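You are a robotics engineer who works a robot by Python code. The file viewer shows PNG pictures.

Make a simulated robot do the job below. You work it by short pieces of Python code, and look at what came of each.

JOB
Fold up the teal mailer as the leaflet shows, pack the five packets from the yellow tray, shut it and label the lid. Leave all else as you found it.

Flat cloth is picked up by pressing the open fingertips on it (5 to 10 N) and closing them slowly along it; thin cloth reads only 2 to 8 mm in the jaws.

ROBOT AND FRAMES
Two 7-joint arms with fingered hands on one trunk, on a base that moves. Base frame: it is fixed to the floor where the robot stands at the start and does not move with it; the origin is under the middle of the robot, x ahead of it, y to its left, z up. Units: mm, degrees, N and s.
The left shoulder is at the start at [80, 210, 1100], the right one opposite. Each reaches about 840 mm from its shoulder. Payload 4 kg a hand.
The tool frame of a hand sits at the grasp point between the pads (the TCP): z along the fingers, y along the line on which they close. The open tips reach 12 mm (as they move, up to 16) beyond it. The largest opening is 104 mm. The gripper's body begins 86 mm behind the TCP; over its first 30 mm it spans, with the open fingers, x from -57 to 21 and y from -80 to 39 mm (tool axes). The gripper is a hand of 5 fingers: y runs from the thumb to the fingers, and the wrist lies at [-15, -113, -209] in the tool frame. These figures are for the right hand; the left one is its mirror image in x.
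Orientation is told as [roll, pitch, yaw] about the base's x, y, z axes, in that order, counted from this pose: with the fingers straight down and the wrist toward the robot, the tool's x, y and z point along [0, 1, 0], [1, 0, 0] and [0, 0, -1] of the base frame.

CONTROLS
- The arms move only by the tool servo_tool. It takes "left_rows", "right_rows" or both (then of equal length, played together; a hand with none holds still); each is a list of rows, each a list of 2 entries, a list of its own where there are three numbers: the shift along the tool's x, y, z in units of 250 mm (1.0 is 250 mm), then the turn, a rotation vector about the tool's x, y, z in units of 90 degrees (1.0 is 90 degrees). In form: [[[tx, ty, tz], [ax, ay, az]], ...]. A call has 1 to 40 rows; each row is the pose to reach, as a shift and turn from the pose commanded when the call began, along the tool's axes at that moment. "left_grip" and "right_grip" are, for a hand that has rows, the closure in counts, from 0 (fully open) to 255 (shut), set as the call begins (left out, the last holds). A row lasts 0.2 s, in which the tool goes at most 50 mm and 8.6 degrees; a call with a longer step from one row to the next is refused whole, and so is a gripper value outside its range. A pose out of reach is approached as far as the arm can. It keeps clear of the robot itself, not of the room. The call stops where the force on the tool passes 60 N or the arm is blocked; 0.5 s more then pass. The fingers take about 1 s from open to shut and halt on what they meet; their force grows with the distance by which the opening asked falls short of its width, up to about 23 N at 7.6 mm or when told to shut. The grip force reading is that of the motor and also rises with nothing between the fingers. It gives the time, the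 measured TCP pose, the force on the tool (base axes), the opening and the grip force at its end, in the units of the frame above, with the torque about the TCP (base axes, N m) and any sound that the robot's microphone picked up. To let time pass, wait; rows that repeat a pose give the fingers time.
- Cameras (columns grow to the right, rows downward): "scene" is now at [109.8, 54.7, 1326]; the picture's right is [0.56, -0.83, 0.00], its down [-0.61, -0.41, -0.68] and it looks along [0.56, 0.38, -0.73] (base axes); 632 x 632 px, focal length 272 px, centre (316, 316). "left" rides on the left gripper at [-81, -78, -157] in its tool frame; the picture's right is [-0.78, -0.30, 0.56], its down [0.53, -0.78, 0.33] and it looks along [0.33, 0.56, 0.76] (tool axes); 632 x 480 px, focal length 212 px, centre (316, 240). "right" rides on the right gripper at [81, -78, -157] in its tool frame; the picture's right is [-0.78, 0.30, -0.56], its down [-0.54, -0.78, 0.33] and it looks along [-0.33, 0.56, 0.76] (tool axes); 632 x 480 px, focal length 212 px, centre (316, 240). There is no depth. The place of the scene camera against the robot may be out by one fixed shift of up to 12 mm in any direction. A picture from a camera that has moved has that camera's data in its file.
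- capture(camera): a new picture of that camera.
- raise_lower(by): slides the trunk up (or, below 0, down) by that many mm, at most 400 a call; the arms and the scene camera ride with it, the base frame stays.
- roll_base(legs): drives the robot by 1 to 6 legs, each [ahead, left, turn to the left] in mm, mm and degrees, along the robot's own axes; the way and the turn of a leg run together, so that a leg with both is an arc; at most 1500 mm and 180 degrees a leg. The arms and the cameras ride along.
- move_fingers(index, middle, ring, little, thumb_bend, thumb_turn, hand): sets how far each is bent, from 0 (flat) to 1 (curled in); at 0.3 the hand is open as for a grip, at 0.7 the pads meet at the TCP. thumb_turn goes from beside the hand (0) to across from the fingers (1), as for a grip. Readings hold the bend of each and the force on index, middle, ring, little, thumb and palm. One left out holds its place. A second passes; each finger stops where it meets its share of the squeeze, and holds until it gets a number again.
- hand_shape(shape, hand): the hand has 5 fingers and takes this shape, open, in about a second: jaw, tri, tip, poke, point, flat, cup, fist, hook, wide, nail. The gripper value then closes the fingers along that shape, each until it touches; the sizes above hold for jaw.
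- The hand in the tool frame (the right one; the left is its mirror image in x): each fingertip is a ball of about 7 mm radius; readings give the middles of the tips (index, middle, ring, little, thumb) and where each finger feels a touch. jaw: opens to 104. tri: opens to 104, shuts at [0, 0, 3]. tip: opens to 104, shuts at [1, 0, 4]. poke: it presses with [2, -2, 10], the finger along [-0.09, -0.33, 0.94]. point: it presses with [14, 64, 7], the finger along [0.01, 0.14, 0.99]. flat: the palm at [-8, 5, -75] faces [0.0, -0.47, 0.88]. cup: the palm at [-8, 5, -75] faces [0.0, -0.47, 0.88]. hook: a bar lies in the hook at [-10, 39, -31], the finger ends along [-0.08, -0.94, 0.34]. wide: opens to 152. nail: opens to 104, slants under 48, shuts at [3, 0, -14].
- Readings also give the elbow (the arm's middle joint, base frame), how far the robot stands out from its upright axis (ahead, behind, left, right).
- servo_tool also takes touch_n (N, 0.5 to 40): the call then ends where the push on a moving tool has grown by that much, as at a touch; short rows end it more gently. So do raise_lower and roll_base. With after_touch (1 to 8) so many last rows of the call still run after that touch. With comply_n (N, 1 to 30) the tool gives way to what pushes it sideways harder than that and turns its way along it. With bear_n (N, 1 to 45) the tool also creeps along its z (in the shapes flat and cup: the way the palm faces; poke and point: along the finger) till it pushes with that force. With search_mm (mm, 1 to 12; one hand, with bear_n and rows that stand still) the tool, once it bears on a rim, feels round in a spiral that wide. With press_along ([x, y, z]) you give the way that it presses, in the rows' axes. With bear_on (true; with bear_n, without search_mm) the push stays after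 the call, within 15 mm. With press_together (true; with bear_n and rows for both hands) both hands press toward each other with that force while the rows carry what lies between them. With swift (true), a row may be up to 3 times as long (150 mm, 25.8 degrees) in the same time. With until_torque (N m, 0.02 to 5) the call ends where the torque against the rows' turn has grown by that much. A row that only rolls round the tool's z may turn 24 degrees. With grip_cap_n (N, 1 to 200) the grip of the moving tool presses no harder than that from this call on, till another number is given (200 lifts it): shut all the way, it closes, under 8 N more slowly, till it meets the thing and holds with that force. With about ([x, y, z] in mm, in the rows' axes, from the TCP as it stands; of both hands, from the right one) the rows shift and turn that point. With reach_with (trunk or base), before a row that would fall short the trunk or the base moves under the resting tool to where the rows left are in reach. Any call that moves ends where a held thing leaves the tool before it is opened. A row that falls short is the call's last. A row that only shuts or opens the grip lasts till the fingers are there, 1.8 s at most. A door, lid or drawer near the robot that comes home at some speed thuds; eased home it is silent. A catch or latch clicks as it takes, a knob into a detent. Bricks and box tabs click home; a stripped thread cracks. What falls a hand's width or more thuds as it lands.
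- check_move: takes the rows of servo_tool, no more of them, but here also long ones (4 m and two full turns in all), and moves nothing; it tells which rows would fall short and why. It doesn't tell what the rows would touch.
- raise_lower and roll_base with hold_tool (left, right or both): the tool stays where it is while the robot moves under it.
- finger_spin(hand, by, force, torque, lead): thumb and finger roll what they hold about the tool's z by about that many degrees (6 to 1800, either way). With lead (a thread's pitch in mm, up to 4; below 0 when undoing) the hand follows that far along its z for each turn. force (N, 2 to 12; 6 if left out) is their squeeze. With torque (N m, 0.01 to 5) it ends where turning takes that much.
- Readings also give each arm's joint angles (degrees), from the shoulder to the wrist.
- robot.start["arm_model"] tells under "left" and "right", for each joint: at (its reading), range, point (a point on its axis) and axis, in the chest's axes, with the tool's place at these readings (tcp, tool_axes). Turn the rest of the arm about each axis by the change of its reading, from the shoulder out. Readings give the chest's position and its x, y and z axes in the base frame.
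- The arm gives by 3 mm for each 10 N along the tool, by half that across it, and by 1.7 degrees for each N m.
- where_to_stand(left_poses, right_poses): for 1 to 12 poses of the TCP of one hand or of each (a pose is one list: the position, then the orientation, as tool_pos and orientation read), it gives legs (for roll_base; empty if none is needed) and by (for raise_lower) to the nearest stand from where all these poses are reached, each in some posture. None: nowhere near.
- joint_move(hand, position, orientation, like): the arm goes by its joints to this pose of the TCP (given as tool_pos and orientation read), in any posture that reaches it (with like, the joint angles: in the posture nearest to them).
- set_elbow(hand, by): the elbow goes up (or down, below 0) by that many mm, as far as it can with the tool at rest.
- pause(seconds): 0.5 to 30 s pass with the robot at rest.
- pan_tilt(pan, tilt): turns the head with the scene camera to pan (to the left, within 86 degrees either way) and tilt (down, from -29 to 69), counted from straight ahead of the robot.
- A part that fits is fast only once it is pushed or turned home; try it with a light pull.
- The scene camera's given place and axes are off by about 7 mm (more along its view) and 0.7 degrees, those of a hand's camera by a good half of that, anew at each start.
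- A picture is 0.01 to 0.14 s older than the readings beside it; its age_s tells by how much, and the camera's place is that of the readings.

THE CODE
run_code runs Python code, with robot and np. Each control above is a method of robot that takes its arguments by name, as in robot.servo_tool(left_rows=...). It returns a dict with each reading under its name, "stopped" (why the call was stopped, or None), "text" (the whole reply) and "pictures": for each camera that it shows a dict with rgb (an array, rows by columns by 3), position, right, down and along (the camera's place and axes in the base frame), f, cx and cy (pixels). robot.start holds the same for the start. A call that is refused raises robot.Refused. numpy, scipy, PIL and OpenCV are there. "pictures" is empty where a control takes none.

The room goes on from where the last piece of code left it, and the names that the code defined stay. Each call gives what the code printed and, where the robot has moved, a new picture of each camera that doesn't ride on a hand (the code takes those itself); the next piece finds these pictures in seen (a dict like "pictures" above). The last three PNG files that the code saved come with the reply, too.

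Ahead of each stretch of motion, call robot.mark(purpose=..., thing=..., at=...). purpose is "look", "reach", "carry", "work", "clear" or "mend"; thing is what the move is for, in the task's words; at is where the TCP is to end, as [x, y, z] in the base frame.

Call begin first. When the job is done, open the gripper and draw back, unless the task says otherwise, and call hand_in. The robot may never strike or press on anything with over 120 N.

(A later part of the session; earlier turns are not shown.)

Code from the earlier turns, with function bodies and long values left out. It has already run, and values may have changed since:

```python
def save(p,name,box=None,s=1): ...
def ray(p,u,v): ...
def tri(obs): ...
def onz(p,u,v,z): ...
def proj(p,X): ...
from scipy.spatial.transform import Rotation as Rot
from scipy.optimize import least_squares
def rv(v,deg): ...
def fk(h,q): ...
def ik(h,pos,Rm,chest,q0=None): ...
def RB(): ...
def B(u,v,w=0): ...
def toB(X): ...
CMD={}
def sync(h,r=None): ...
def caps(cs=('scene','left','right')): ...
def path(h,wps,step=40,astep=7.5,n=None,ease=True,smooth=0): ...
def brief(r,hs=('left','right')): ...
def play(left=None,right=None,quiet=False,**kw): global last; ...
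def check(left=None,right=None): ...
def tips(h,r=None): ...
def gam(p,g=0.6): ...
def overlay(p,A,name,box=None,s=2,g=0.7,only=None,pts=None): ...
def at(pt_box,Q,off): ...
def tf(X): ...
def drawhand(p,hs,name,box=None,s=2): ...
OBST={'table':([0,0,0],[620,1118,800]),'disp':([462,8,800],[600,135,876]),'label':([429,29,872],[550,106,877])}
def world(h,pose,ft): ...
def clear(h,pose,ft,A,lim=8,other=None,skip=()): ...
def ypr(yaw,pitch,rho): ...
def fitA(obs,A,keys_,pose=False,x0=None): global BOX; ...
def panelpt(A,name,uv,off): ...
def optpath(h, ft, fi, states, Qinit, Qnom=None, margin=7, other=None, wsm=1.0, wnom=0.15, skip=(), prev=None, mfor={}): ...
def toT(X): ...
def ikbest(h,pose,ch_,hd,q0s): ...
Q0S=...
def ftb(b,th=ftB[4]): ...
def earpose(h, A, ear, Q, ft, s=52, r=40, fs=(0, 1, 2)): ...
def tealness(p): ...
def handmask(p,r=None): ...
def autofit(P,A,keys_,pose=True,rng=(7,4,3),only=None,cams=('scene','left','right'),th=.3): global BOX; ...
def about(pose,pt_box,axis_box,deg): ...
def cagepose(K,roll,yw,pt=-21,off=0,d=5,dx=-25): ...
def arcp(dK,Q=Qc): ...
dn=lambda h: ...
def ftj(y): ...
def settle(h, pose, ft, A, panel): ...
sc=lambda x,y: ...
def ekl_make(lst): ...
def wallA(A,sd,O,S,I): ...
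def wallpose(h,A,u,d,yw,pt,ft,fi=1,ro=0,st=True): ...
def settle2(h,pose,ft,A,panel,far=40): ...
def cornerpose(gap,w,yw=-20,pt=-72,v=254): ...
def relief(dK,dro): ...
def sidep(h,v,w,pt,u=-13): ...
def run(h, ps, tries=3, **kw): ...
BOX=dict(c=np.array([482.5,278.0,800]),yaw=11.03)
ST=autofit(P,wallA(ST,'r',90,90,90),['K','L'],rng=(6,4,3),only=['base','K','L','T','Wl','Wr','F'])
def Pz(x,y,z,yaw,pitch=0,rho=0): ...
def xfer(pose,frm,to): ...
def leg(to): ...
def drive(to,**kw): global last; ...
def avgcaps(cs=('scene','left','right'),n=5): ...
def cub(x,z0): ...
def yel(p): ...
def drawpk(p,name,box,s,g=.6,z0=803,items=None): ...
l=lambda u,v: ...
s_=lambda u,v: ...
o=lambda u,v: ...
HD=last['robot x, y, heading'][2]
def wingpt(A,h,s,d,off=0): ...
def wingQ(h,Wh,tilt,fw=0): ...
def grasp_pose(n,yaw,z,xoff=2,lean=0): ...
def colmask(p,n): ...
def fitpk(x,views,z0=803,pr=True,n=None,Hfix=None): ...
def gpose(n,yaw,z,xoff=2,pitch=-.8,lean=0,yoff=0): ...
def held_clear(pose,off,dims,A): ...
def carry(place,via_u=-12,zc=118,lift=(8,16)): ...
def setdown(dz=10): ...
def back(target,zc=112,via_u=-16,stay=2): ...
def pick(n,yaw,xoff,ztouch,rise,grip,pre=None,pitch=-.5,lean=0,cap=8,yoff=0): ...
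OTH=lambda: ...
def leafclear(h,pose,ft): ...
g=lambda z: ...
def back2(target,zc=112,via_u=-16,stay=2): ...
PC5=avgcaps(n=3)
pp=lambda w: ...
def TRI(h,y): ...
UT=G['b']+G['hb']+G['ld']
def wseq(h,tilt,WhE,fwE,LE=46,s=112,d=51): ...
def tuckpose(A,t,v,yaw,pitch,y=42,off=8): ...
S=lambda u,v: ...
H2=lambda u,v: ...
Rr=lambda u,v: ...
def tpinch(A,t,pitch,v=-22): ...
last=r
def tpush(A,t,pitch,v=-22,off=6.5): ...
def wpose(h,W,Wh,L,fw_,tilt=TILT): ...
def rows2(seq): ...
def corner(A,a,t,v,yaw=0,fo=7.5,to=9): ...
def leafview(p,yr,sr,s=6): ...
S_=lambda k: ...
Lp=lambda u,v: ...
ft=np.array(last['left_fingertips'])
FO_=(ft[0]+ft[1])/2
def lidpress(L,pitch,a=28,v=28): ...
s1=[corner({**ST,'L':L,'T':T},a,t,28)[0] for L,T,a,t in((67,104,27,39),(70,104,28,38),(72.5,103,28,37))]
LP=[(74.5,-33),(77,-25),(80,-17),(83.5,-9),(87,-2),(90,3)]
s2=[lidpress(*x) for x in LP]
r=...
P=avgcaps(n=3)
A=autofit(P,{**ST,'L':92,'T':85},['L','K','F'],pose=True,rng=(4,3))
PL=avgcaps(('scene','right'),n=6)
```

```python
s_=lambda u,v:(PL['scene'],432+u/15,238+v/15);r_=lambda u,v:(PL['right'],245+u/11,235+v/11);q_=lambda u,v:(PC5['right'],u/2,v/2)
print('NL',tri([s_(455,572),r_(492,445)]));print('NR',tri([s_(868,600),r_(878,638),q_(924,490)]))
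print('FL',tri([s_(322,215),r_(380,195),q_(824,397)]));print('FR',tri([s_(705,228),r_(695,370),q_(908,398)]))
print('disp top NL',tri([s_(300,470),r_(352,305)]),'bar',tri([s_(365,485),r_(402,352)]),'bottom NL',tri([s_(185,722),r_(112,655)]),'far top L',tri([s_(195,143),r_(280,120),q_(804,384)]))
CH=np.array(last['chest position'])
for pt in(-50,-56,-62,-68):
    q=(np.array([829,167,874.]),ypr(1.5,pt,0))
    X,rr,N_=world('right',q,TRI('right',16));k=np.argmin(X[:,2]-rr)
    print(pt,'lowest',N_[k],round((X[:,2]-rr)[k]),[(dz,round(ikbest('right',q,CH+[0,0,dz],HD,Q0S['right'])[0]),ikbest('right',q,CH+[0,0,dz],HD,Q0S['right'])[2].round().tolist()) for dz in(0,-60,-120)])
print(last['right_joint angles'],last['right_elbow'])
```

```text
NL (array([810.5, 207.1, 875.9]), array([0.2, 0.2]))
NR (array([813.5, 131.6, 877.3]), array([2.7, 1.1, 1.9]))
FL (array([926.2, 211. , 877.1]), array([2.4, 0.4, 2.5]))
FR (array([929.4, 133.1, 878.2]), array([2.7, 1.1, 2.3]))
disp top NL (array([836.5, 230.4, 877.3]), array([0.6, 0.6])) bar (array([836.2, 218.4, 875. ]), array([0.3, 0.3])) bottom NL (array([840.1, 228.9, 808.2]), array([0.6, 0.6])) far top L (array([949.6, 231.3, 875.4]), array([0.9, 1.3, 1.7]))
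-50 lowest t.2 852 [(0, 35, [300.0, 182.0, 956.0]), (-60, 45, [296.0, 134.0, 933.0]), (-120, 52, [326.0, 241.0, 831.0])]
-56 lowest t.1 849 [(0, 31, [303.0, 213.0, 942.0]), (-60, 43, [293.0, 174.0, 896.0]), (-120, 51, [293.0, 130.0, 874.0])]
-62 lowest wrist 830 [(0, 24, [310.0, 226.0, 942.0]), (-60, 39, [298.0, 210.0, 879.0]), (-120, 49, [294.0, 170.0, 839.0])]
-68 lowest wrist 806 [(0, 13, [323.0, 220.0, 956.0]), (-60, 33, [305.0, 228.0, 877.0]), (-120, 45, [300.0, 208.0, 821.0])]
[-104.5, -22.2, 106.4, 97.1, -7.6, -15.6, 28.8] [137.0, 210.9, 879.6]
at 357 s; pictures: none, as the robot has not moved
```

```python
OBST['disp']=(list(toT([838,110,800])[:2].round())+[800],[600,140,876]);print(OBST['disp'])
sync('right');sync('left')
LQ=ypr(1.7,-63,0)
pre=(np.array([782,168,878.]),LQ)
pr=path('right',[(np.array([735,178,892.]),ypr(1,-60,0)),pre],smooth=1,step=35)
LW=(B(25,95,150),RB()@ypr(-55,-5,0))
pl=path('left',[(CMD['left'][0]+[0,0,30],CMD['left'][1]),LW],smooth=1,astep=8)
print(len(pr),len(pl))
c=check(right=pr+[(np.array([826,169,876.]),LQ),(np.array([760,168,900.]),LQ),(np.array([680,200,980.]),ypr(2,-72,0)),(B(-46,-20,160),RB()@ypr(0,-70,0)),(B(-46,-20,112),RB()@ypr(0,-70,0))],left=pl)
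```

```text
([np.float64(451.0), np.float64(9.0), 800], [600, 140, 876])
6 9
right hand would fall short: row 3, 4, 5, 6, 7, 8, 9 (row 3: joint 1 at its end (1 is at the shoulder); short by 18.0 mm and 2.0 degrees; another posture of the arm reaches the last pose; with reach_with the robot looks for a place from which the rows are in reach)
left fingertips at the last pose, as now bent (base frame): [[570.0, 596.0, 947.0], [584.0, 608.0, 947.0], [571.0, 650.0, 1004.0], [579.0, 659.0, 1010.0], [540.0, 649.0, 943.0]]
right fingertips at the last pose, as now bent (base frame): [[503.0, 515.0, 930.0], [504.0, 497.0, 930.0], [439.0, 478.0, 925.0], [433.0, 466.0, 925.0], [488.0, 505.0, 891.0]]
at 357 s; pictures: scene
```

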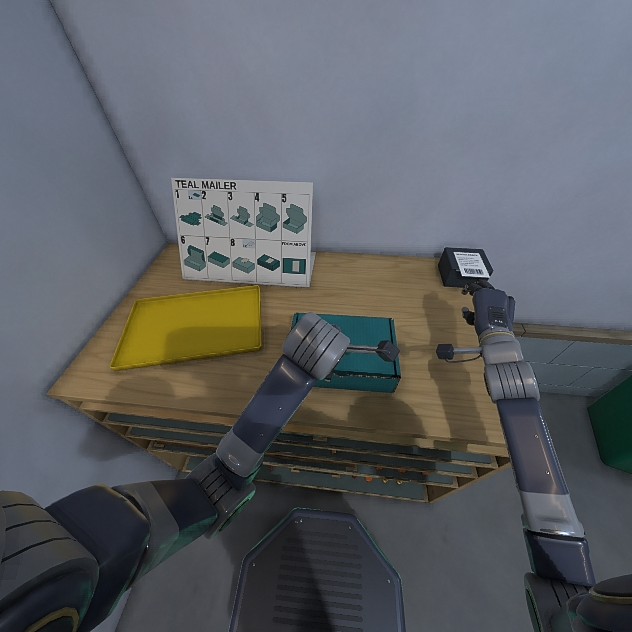

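```python
Rh=rv([0,0,1],HD);q0=np.array(last['right_joint angles'])
def fkw(h,q):
    p,Rq,pts=fk(h,q);return (Rh@p+CH,Rh@Rq),pts@Rh.T+CH
print(fkw('right',q0)[0][0],last['right_tool_pos'])
def simj(q1):
    out=[]
    for k in np.linspace(0,1,11):
        pz,pts=fkw('right',q0+(q1-q0)*k);X,rr,N_=world('right',pz,TRI('right',20))
        out.append((round(k,1),pz[0].round().tolist(),pts[3].round().tolist(),round((X[:,2]-rr).min()),clear('right',pz,TRI('right',20),ST,lim=40,skip=('table',),other=('left',LW,TRI('left',29)))[:1]))
    return out
for tgt in [(np.array([770,170,895.]),ypr(1.7,-58,0))]:
  for g0 in([10,45,-20,45,10,-10,10],[-30,45,30,45,-20,-10,0],[40,45,-50,45,30,-10,20]):
    q1,e,el=ik('right',Rh.T@(tgt[0]-CH),Rh.T@tgt[1],np.zeros(3),g0);print('q1',q1.round(),round(e,1))
    for o in simj(q1)[1:]: print('   ',o)
```

```text
[659.2 240.4 925.9] [662.2, 243.7, 923.0]
q1 [ 42.  35. -32.  57. -45.  16.  63.] 0.0
    (np.float64(0.1), [635.0, 240.0, 847.0], [107.0, 230.0, 872.0], 823, [])
    (np.float64(0.2), [618.0, 259.0, 792.0], [92.0, 260.0, 866.0], 769, [(25, 'cam', 'Or')])
    (np.float64(0.3), [616.0, 289.0, 764.0], [91.0, 292.0, 862.0], 741, [(2, 'cam', 'Or')])
    (np.float64(0.4), [631.0, 320.0, 762.0], [105.0, 318.0, 860.0], 739, [(-21, 'cam', 'Or')])
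    (np.float64(0.5), [661.0, 339.0, 781.0], [130.0, 335.0, 860.0], 758, [(-22, 'cam', 'Ir')])
    (np.float64(0.6), [697.0, 342.0, 814.0], [162.0, 337.0, 863.0], 790, [(-13, 'cam', 'Ir')])
    (np.float64(0.7), [731.0, 327.0, 851.0], [195.0, 324.0, 868.0], 822, [(7, 'cam', 'Or')])
    (np.float64(0.8), [758.0, 292.0, 882.0], [222.0, 297.0, 877.0], 842, [(36, 'cam', 'Or')])
    (np.float64(0.9), [773.0, 240.0, 899.0], [238.0, 256.0, 888.0], 858, [])
    (np.float64(1.0), [770.0, 170.0, 895.0], [238.0, 208.0, 903.0], 866, [(37, 'f0.2', 'label')])
q1 [ 42.  35. -32.  57. -45.  16.  63.] 0.0
    (np.float64(0.1), [635.0, 240.0, 847.0], [107.0, 230.0, 872.0], 823, [])
    (np.float64(0.2), [618.0, 259.0, 792.0], [92.0, 260.0, 866.0], 769, [(25, 'cam', 'Or')])
    (np.float64(0.3), [616.0, 289.0, 764.0], [91.0, 292.0, 862.0], 741, [(2, 'cam', 'Or')])
    (np.float64(0.4), [631.0, 320.0, 762.0], [105.0, 318.0, 860.0], 739, [(-21, 'cam', 'Or')])
    (np.float64(0.5), [661.0, 339.0, 781.0], [130.0, 335.0, 860.0], 758, [(-22, 'cam', 'Ir')])
    (np.float64(0.6), [697.0, 342.0, 814.0], [162.0, 337.0, 863.0], 790, [(-13, 'cam', 'Ir')])
    (np.float64(0.7), [731.0, 327.0, 851.0], [195.0, 324.0, 868.0], 822, [(7, 'cam', 'Or')])
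    (np.float64(0.8), [758.0, 292.0, 882.0], [222.0, 297.0, 877.0], 842, [(36, 'cam', 'Or')])
    (np.float64(0.9), [773.0, 240.0, 899.0], [238.0, 256.0, 888.0], 858, [])
    (np.float64(1.0), [770.0, 170.0, 895.0], [238.0, 208.0, 903.0], 866, [(37, 'f0.2', 'label')])
q1 [ 42.  35. -32.  57. -45.  16.  63.] 0.0
    (np.float64(0.1), [635.0, 240.0, 847.0], [107.0, 230.0, 872.0], 823, [])
    (np.float64(0.2), [618.0, 259.0, 792.0], [92.0, 260.0, 866.0], 769, [(25, 'cam', 'Or')])
    (np.float64(0.3), [616.0, 289.0, 764.0], [91.0, 292.0, 862.0], 741, [(2, 'cam', 'Or')])
    (np.float64(0.4), [631.0, 320.0, 762.0], [105.0, 318.0, 860.0], 739, [(-21, 'cam', 'Or')])
    (np.float64(0.5), [661.0, 339.0, 781.0], [130.0, 335.0, 860.0], 758, [(-22, 'cam', 'Ir')])
    (np.float64(0.6), [697.0, 342.0, 814.0], [162.0, 337.0, 863.0], 790, [(-13, 'cam', 'Ir')])
    (np.float64(0.7), [731.0, 327.0, 851.0], [195.0, 324.0, 868.0], 822, [(7, 'cam', 'Or')])
    (np.float64(0.8), [758.0, 292.0, 882.0], [222.0, 297.0, 877.0], 842, [(36, 'cam', 'Or')])
    (np.float64(0.9), [773.0, 240.0, 899.0], [238.0, 256.0, 888.0], 858, [])
    (np.float64(1.0), [770.0, 170.0, 895.0], [238.0, 208.0, 903.0], 866, [(37, 'f0.2', 'label')])
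at 357 s; pictures: none, as the robot has not moved
```

```python
pz,pts=fkw('right',q0);SH=pts[1];print(pts.round(),np.linalg.norm(pts[3]-SH),np.linalg.norm(pts[5]-pts[3]))
wr=pz[1].T@(pts[5]-pz[0]);print(wr)
for x,y,z in((660,240,905),(635,240,905),(615,240,905),(600,240,905)):
    tq=(np.array([x,y,z*1.]),ypr(0,-60,0));res_=[]
    for j1 in(-100,-75,-50,-25,0,25):
        def f_(v):
            q=np.r_[j1,v];(p_,Q_),_=fkw('right',q);return np.r_[p_-tq[0],200*Rot.from_matrix(Q_@tq[1].T).as_rotvec()]
        s=least_squares(f_,[-10,-j1,95,0,-10,20]);res_.append((j1,round(s.x[0]),fkw('right',np.r_[j1,s.x])[1][3].round().tolist()))
    print(x,res_)
for rows in ([(np.array([615,240,905.]),ypr(0,-60,0))],):
    c=check(right=path('right',rows)+[(np.array([665,235,900.]),ypr(0,-60,0)),(np.array([715,215,895.]),ypr(0,-60,0)),pre])
```

```text
[[ 123.  314. 1230.]
 [ 123.  315. 1160.]
 [ 133.  282. 1076.]
 [ 137.  206.  880.]
 [ 226.  221.  919.]
 [ 424.  237.  965.]
 [ 494.  234.  964.]] 300.601930807489 300.6651374358701
[ -15.  -113.4 -209.3]
660 [(-100, -18, [124.0, 225.0, 873.0]), (-75, -3, [100.0, 302.0, 860.0]), (-50, 25, [183.0, 427.0, 887.0]), (-25, 10, [152.0, 348.0, 862.0]), (0, 7, [143.0, 324.0, 860.0]), (25, 7, [137.0, 307.0, 860.0])]
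635 [(-100, -5, [109.0, 296.0, 860.0]), (-75, -6, [97.0, 288.0, 861.0]), (-50, 9, [133.0, 360.0, 863.0]), (-25, 3, [120.0, 330.0, 860.0]), (0, 2, [117.0, 322.0, 859.0]), (25, 2, [116.0, 317.0, 859.0])]
615 [(-100, 2, [102.0, 335.0, 861.0]), (-75, -23, [79.0, 200.0, 885.0]), (-50, -4, [91.0, 304.0, 861.0]), (-25, -2, [95.0, 317.0, 860.0]), (0, -1, [97.0, 321.0, 860.0]), (25, -1, [98.0, 325.0, 860.0])]
600 [(-100, 7, [97.0, 359.0, 864.0]), (-75, -33, [70.0, 155.0, 911.0]), (-50, -11, [68.0, 273.0, 867.0]), (-25, -6, [77.0, 306.0, 863.0]), (0, -4, [81.0, 321.0, 862.0]), (25, -4, [85.0, 330.0, 862.0])]
right hand would fall short: row 4, 5 (row 4: joint 1 at its end (1 is at the shoulder); short by 22.0 mm and 0.0 degrees; another posture of the arm reaches the last pose; with reach_with the robot looks for a place from which the rows are in reach)
right fingertips at the last pose, as now bent (base frame): [[794.0, 177.0, 895.0], [795.0, 159.0, 895.0], [729.0, 141.0, 898.0], [723.0, 130.0, 899.0], [774.0, 167.0, 858.0]]
at 357 s; pictures: scene
```

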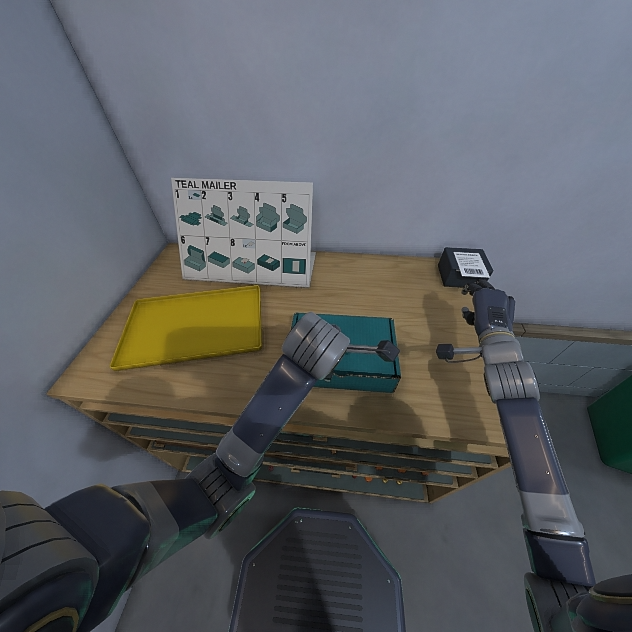

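```python
pr=path('right',[(np.array([606,240,908.]),ypr(0,-60,0))],n=4)
robot.mark(purpose='reach',thing='label on its dispenser (the left hand lets go of the lid)',at=[826,169,876])
r=play(left=pl,right=pr);print(r['right_joint angles'],r['right_elbow'])
r=robot.set_elbow(hand='right',by=-80);last=r;brief(r,('right',));print(r['right_joint angles'],r['right_elbow'])
sync('right')
pr=path('right',[(np.array([700,215,895.]),ypr(1,-61,0)),(np.array([750,176,884.]),LQ),pre],smooth=1,step=48,ease=False)
c=check(right=pr+[(np.array([826,169,876.]),LQ),(np.array([760,168,900.]),LQ),(np.array([680,200,980.]),ypr(2,-72,0)),(B(-46,-20,160),RB()@ypr(0,-70,0)),(B(-46,-20,112),RB()@ypr(0,-70,0))])
```

```text
t 359.3 stopped: None
  left pos [558.1, 625.0, 949.0] box [ 24.5  95.8 149. ] ori [0.0, -5.3, -51.9] F [-0.4, -0.3, -0.1] gap 44.4 ff [0.0, 0.0, 0.0, 0.0, 0.0, 0.0]
  right pos [604.7, 238.7, 907.9] box [  52.2 -292.3  107.9] ori [-0.4, -60.1, 0.4] F [0.9, 0.5, 0.2] gap 27.1 ff [0.1, 0.0, 0.1, 0.0, 0.0, 0.1]
   left joints allow a turn about the tool's z of [150.0, -220.0]
   right joints allow a turn about the tool's z of [10.0, -130.0]
[-65.4, -19.6, 72.2, 99.9, -5.3, 4.0, 23.9] [68.6, 224.6, 878.5]
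t 361.1 stopped: None
  right pos [604.9, 238.9, 908.2] box [  52.4 -292.2  108.2] ori [-0.4, -60.1, 0.4] F [0.5, -0.2, -0.1] gap 27.1 ff [0.0, 0.0, 0.1, 0.0, 0.0, 0.1]
   right hand out of reach, approached as far as the arm can row 1
[-47.8, -8.5, 65.0, 99.8, -77.1, 13.1, 86.2] [76.2, 287.8, 866.0]
every row is in reach
right fingertips at the last pose, as now bent (base frame): [[504.0, 516.0, 931.0], [505.0, 498.0, 931.0], [440.0, 479.0, 926.0], [434.0, 468.0, 926.0], [489.0, 506.0, 892.0]]
at 361 s; pictures: scene
```

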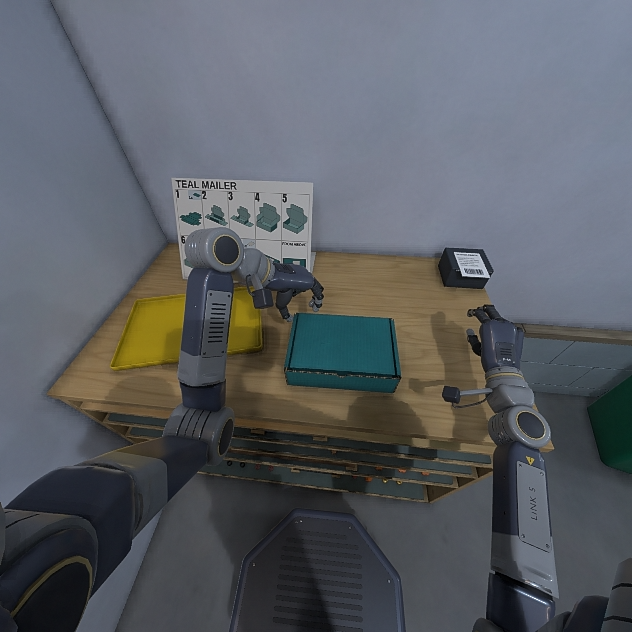

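```python
r=play(right=pr);print(r['right_joint angles'],r['right_elbow'],r['chest position'],r['right_fingertips'])
PM=avgcaps(n=5)
save(gam(PM['right'],.7),'b.png',box=(215,195,385,365),s=6.4)
A=autofit(PM,ST,['L','K','F'],pose=True,rng=(4,3))
overlay(PM['left'],A,'l.png',box=(200,100,632,480),s=2.5)
```

```text
t 362.5 stopped: None
  left pos [558.7, 624.8, 950.2] box [ 25.1  95.5 150.2] ori [-0.1, -5.2, -51.7] F [0.2, -0.5, -0.1] gap 44.4 ff [0.0, 0.0, 0.1, 0.0, 0.1, 0.1]
  right pos [781.9, 167.8, 882.4] box [ 225.8 -371.8   82.4] ori [0.6, -62.8, 1.3] F [-0.1, 0.1, -0.5] gap 27.1 ff [0.0, 0.0, 0.1, 0.1, 0.0, 0.1]
   right joints allow a turn about the tool's z of [260.0, -280.0]
[0.5, 43.7, 61.7, 47.9, -100.9, 47.9, 60.8] [323.6, 344.4, 933.5] [37.5, 523.1, 1158.9] [[9.1, 20.0, 3.8], [-9.2, 20.0, 5.0], [-25.4, -7.6, -56.2], [-36.0, -8.9, -61.9], [0.2, -21.9, 2.8]]
{'L': 94.0, 'K': 89.7, 'F': 87.1} [539.1 529.  800. ] 2.9 n {'scene': 111, 'left': 108} {'base': 26, 'F': 38, 'K': 16, 'L': 15, 'T': 10, 'EFl': 5, 'EKl': 2, 'Ol': 25, 'Sl': 14, 'EFr': 14, 'EKr': 7, 'Or': 27, 'Sr': 20} med err 0.51
at 363 s; pictures: scene, b.png, l.png
```

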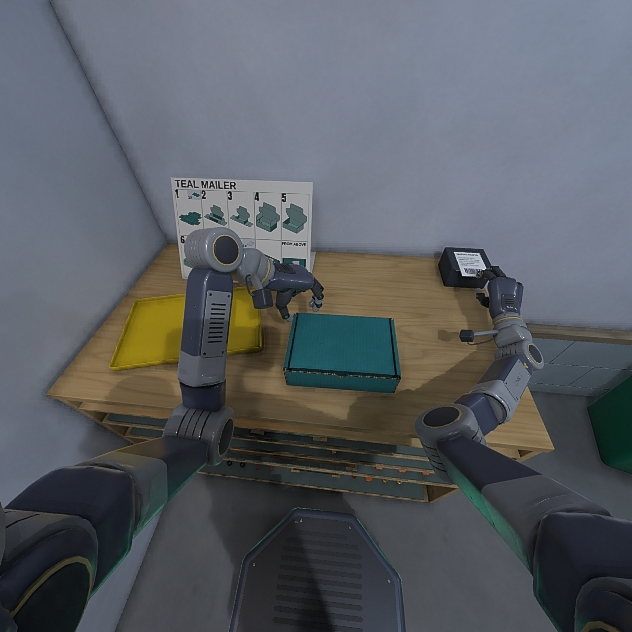

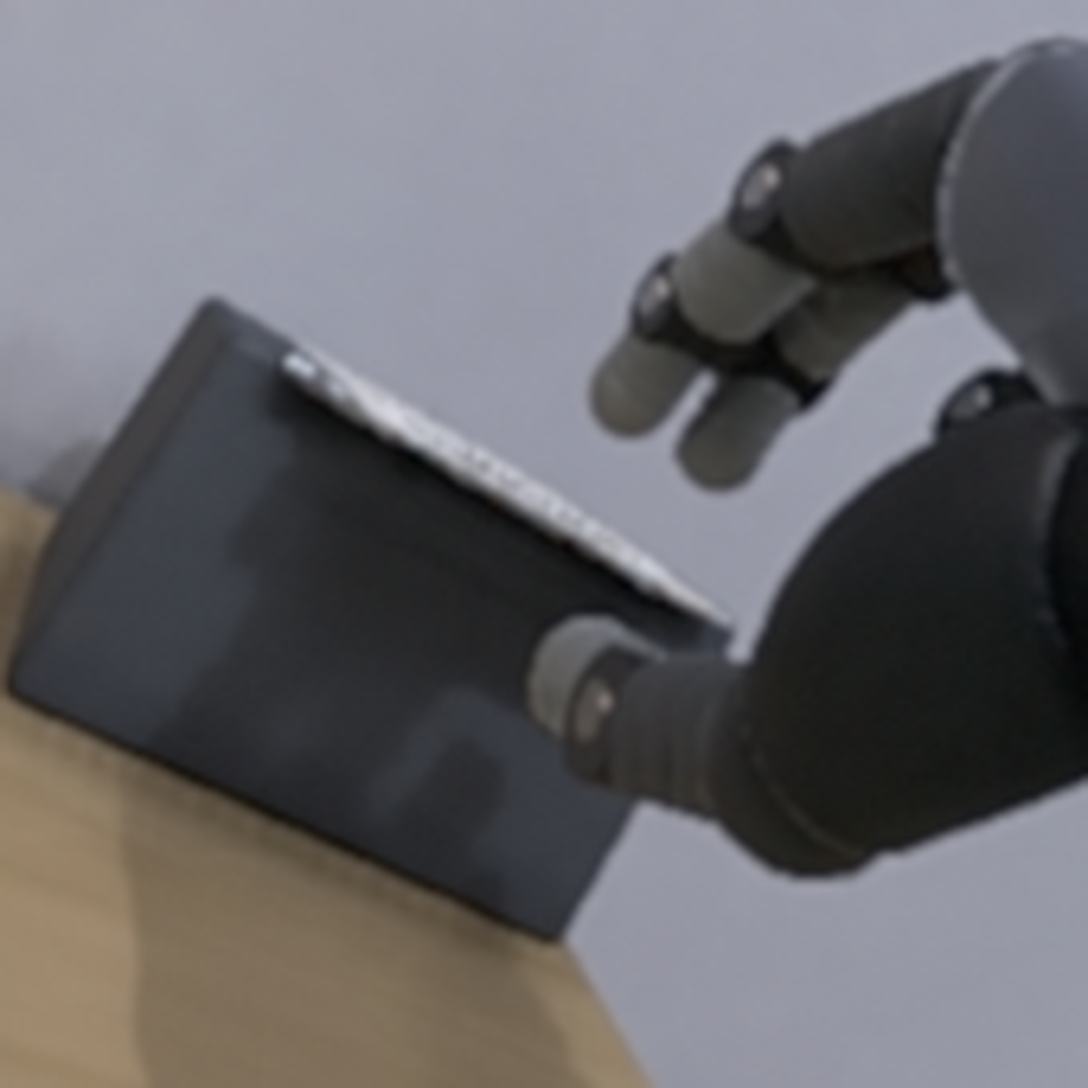

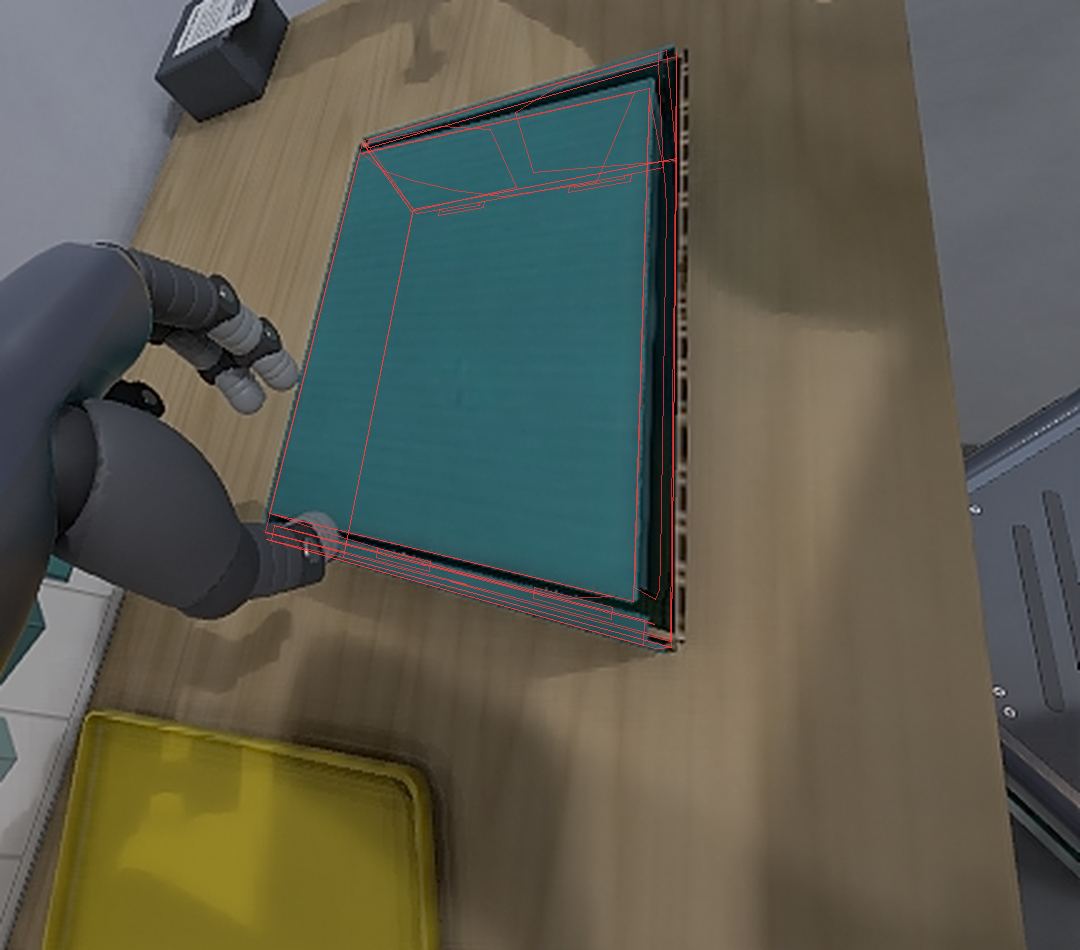

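```python
ST.update(A)
m_=lambda u,v:(PM['right'],215+u/6.4,195+v/6.4)
print('cam',PM['right']['position'])
print('bottom NL',onz(*m_(10,690),800),'NR',onz(*m_(560,940),800))
print('NL',tri([s_(455,572),r_(492,445),m_(385,432)]),'NR',tri([s_(868,600),r_(878,638),q_(924,490),m_(728,622)]),'FL',tri([s_(322,215),q_(824,397),m_(300,345)]))
print('bar',tri([s_(365,485),r_(402,352),m_(285,362)]))
def atx(p,u,v,x):
    o,d=ray(p,u,v);return o+d*(x-o[0])/d[0]
print([atx(*m_(u,v),813).round(1) for u,v in((385,432),(550,525),(728,622))])
save(gam(PM['left'],.6),'a.png',box=(255,70,335,155),s=12)
drawhand(PM['right'],['right'],'b.png',box=(215,195,385,365),s=6.4)
```

```text
cam [600.4 244.5 885.9]
bottom NL [860.2 224.1 800. ] NR [865.5 102.4 800. ]
NL (array([814.5, 203.8, 873.9]), array([1.6, 1.8, 2.8])) NR (array([814.5, 131.3, 876.5]), array([2.7, 1.8, 1.7, 1. ])) FL (array([928.9, 209. , 875.1]), array([2.1, 3.5, 2.9]))
bar (array([836.9, 217.9, 874.6]), array([0.2, 0.5, 0.5]))
[array([813. , 201.3, 874.4]), array([813. , 169.9, 874.9]), array([813., 133., 876.])]
at 363 s; pictures: a.png, b.png
```

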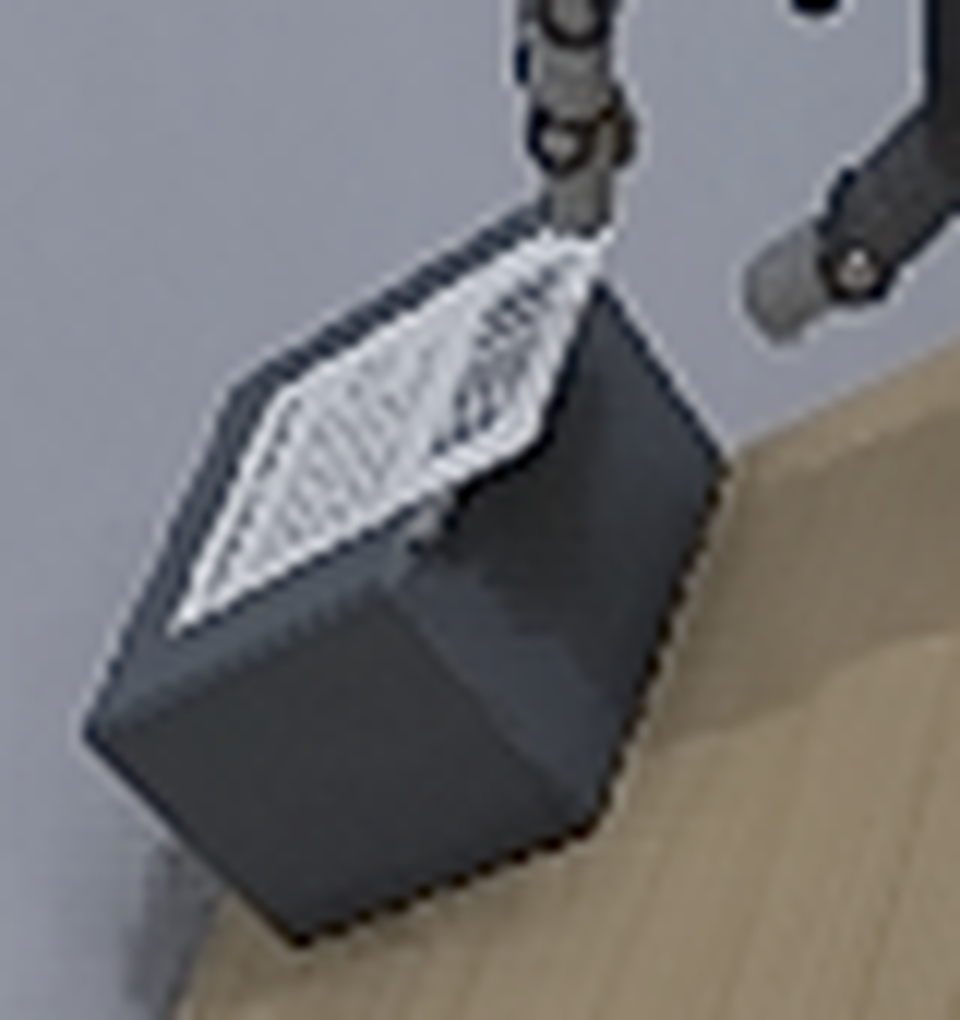

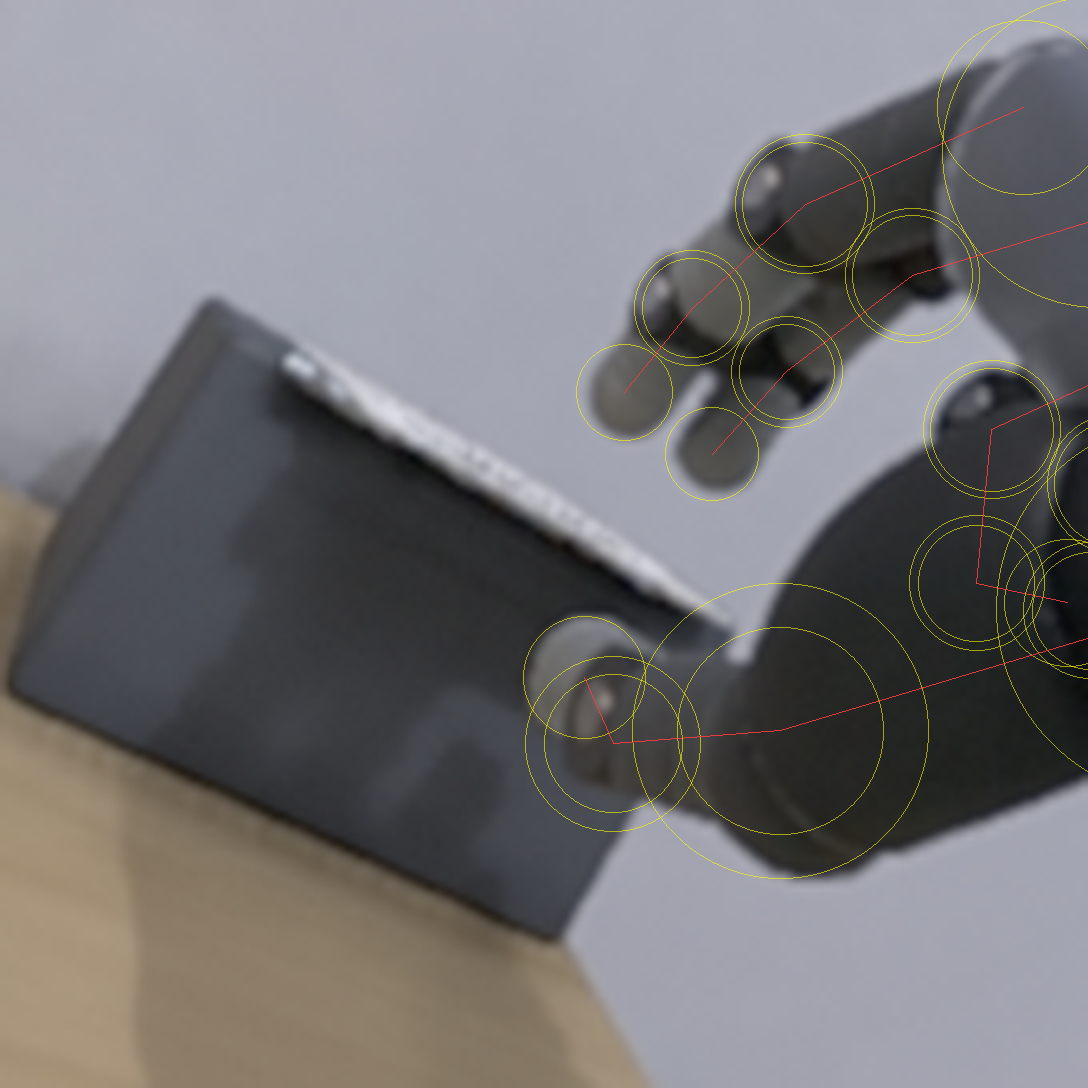

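```python
l_=lambda u,v:(PM['left'],255+u/12,70+v/12)
print('NL',tri([s_(455,572),r_(492,445),l_(535,440)]),'NR',tri([s_(868,600),r_(878,638),m_(728,622),l_(615,235)]),'FL',tri([s_(322,215),q_(824,397),l_(168,635)]))
print('bar',tri([s_(365,485),r_(402,352),m_(285,362),l_(420,530)]),'top NL',tri([s_(300,470),r_(352,305),l_(385,585)]),'bottom NL',tri([s_(185,722),r_(112,655),m_(10,690),l_(595,825)]),'bottom NR',tri([m_(560,940),l_(728,465)]))
print('tips',tips('right')[[0,1,4]],(proj(PM['left'],tips('right')[[0,1,4]])-[255,70])*12)
```

```text
NL (array([812.2, 206.6, 875.6]), array([0.9, 0.2, 1.1])) NR (array([820.8, 129.5, 873.3]), array([4.2, 4.3, 2.4, 6.3])) FL (array([927.4, 211.2, 876.9]), array([3.1, 1.8, 1.4]))
bar (array([840.5, 217.2, 874.4]), array([2.2, 0.5, 0.2, 2.5])) top NL (array([846.1, 227.9, 874. ]), array([3.3, 1.5, 2.9])) bottom NL (array([848.2, 225.9, 803.7]), array([2.1, 1. , 0.9, 1. ])) bottom NR (array([852.6, 109.7, 803.3]), array([0.9, 0.9]))
tips [[794.1 177.2 898.5]
 [795.8 159.  897.9]
 [774.4 167.9 861.6]] [[577.5 199.1]
 [600.7 140.5]
 [775.  290.6]]
at 363 s; pictures: none, as the robot has not moved
```

```python
sync('right')
gl=(np.array([829.5,168,875.])-LQ@np.array([0,-.5,3.5]),LQ)
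robot.mark(purpose='reach',thing='label',at=[float(x) for x in gl[0]])
r=play(right=[(gl[0]-[28,0,-1],LQ),(gl[0]-[9,0,0],LQ),gl]);print(gl[0],tips('right')[[0,1,4]])
PN=avgcaps(n=3)
save(gam(PN['right'],.7),'b.png',box=(215,195,385,365),s=6.4);save(gam(PN['left'],.6),'a.png',box=(255,70,335,155),s=12)
```

```text
t 363.7 stopped: None
  left pos [558.7, 625.0, 950.5] box [ 24.4  94.8 150.5] ori [-0.1, -5.2, -51.8] F [-0.7, 0.2, 0.1] gap 44.4 ff [0.0, 0.0, 0.0, 0.0, 0.0, 0.1]
  right pos [827.1, 167.6, 873.5] box [ 269.3 -375.6   73.5] ori [0.0, -63.2, 1.5] F [-0.6, -0.3, 0.1] gap 27.1 ff [0.0, 0.1, 0.1, 0.1, 0.0, 0.0]
   right joints allow a turn about the tool's z of [110.0, -40.0]
[826.6 167.9 877. ] [[839.3 177.  889.6]
 [840.8 158.8 889.1]
 [819.7 167.6 852.7]]
at 364 s; pictures: scene, b.png, a.png
```

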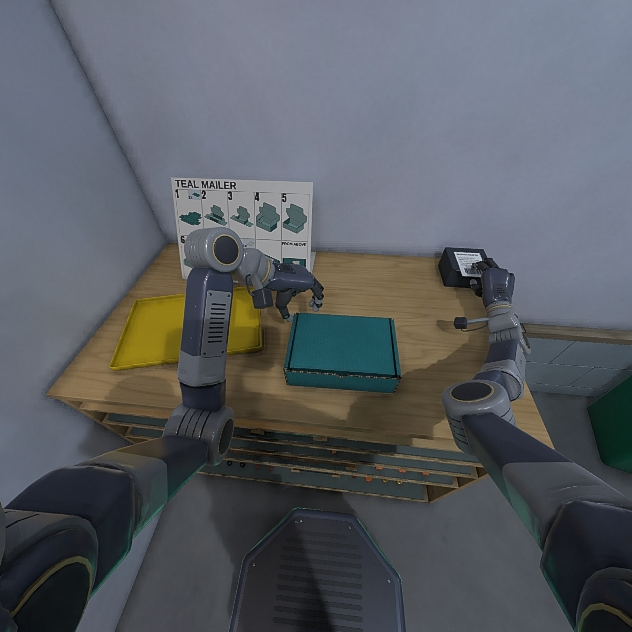

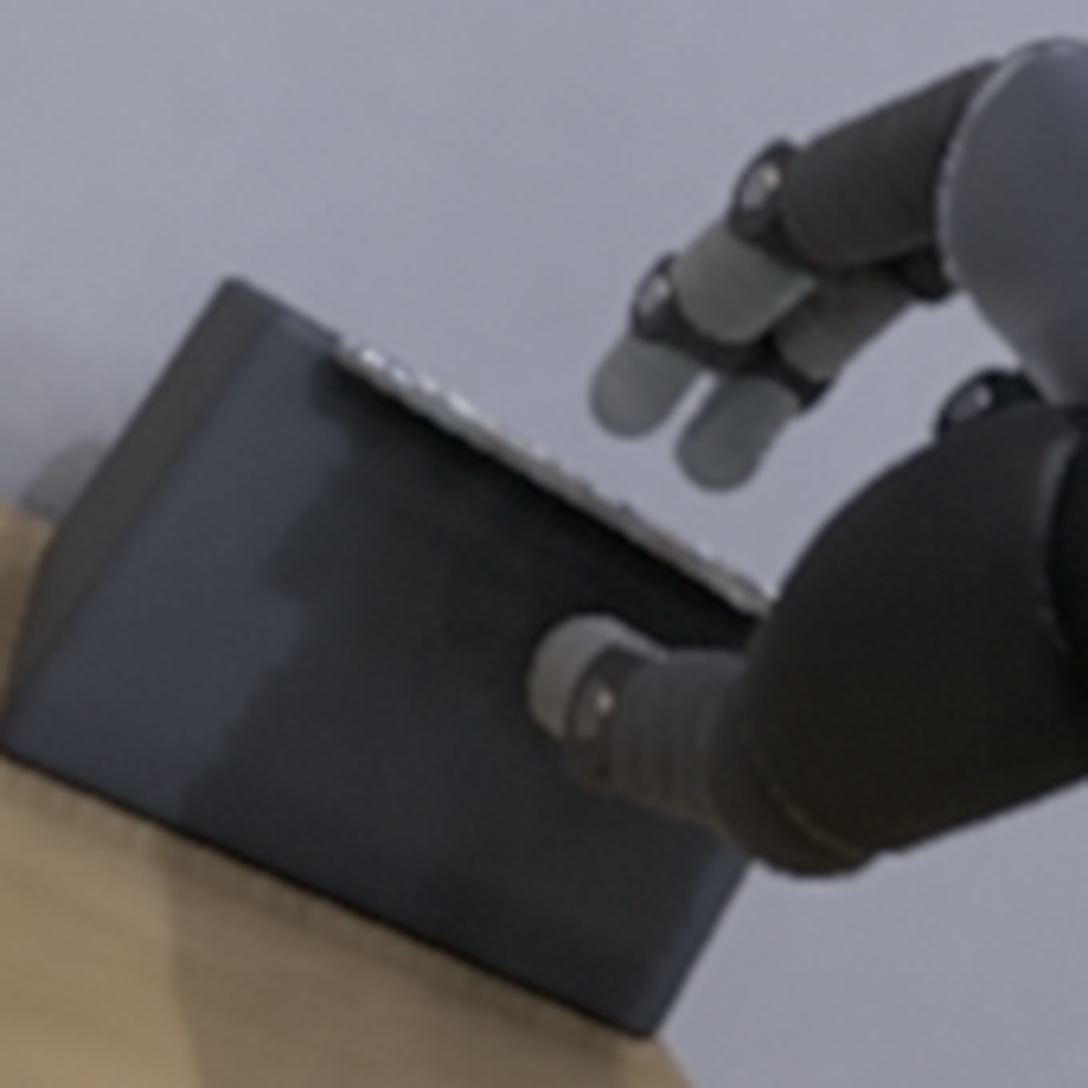

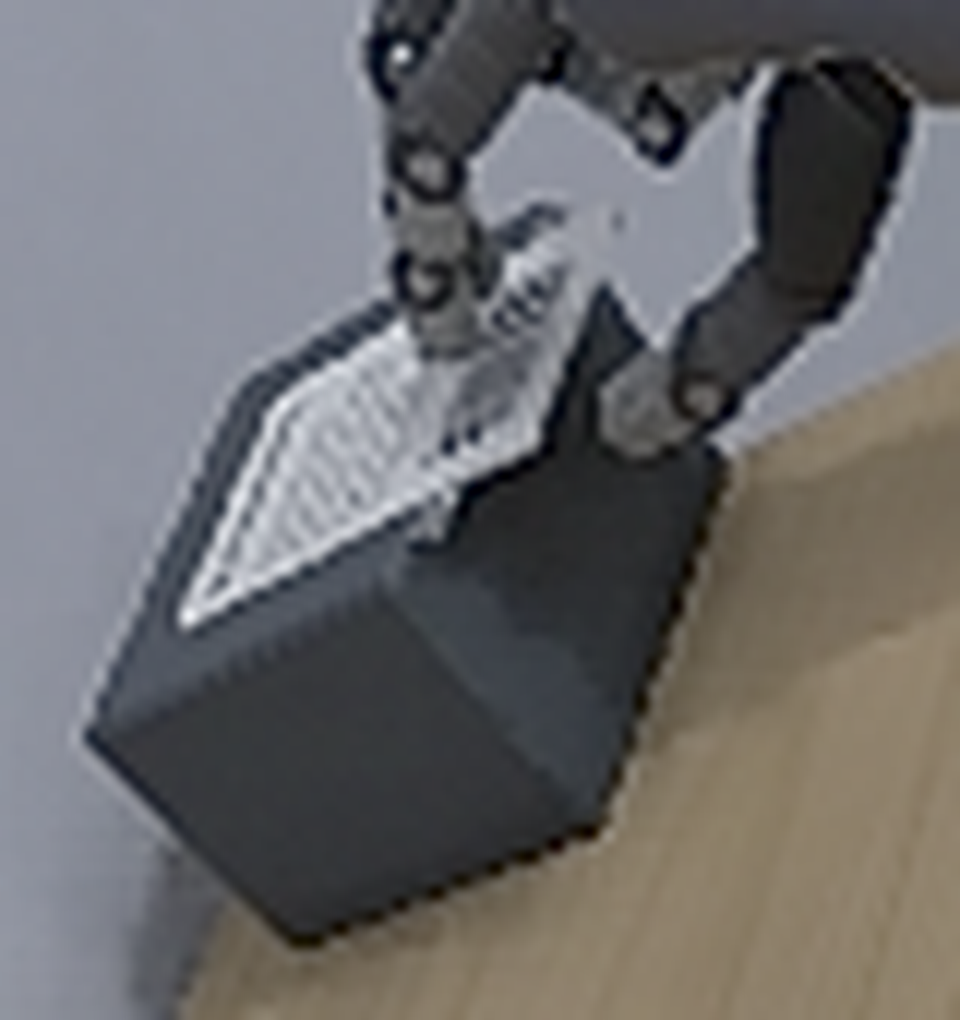

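```python
p0,Q0=CMD['right'];q=(p0+[.5,0,3.3],Q0)
r=play(right=[q]*8,right_grip=255,grip_cap_n=10);print(r['right_fingertips'],tips('right')[[0,1,4]],r['right_torque'],r['right_grasp_force'])
PN=avgcaps(n=3)
save(gam(PN['right'],.7),'b.png',box=(215,195,385,365),s=6.4);save(gam(PN['left'],.6),'a.png',box=(255,70,335,155),s=12)
```

```text
t 365.7 stopped: None
  left pos [558.6, 625.3, 950.5] box [ 24.3  95.1 150.5] ori [-0.2, -5.3, -51.8] F [0.0, 0.6, -0.6] gap 44.4 ff [0.0, 0.0, 0.0, 0.1, 0.0, 0.0]
  right pos [829.0, 167.9, 879.6] box [ 271.2 -375.4   79.6] ori [-0.1, -63.3, 1.6] F [1.0, 1.3, 4.0] gap 0.0 ff [4.4, 7.6, 0.0, 0.1, 8.1, 0.1]
   left_mean force [0.18, -0.13, 0.1]
   right_mean force [0.14, 0.1, 1.56]
   right_touch [[8.4, 1.5, 5.2], [-6.3, 3.1, 7.6], None, None, [-0.4, -0.6, -0.4]]
   right joints allow a turn about the tool's z of [110.0, -40.0]
[[9.3, 7.0, 5.1], [-7.6, 7.5, 4.8], [-24.8, -7.1, -61.2], [-35.0, -7.7, -67.1], [-0.1, -5.1, 2.7]] [[836.5 177.4 883.6]
 [836.9 160.5 884.1]
 [829.1 167.8 873.8]] [-0.01, -0.1, 0.0] 9.8
at 366 s; pictures: scene, b.png, a.png
```

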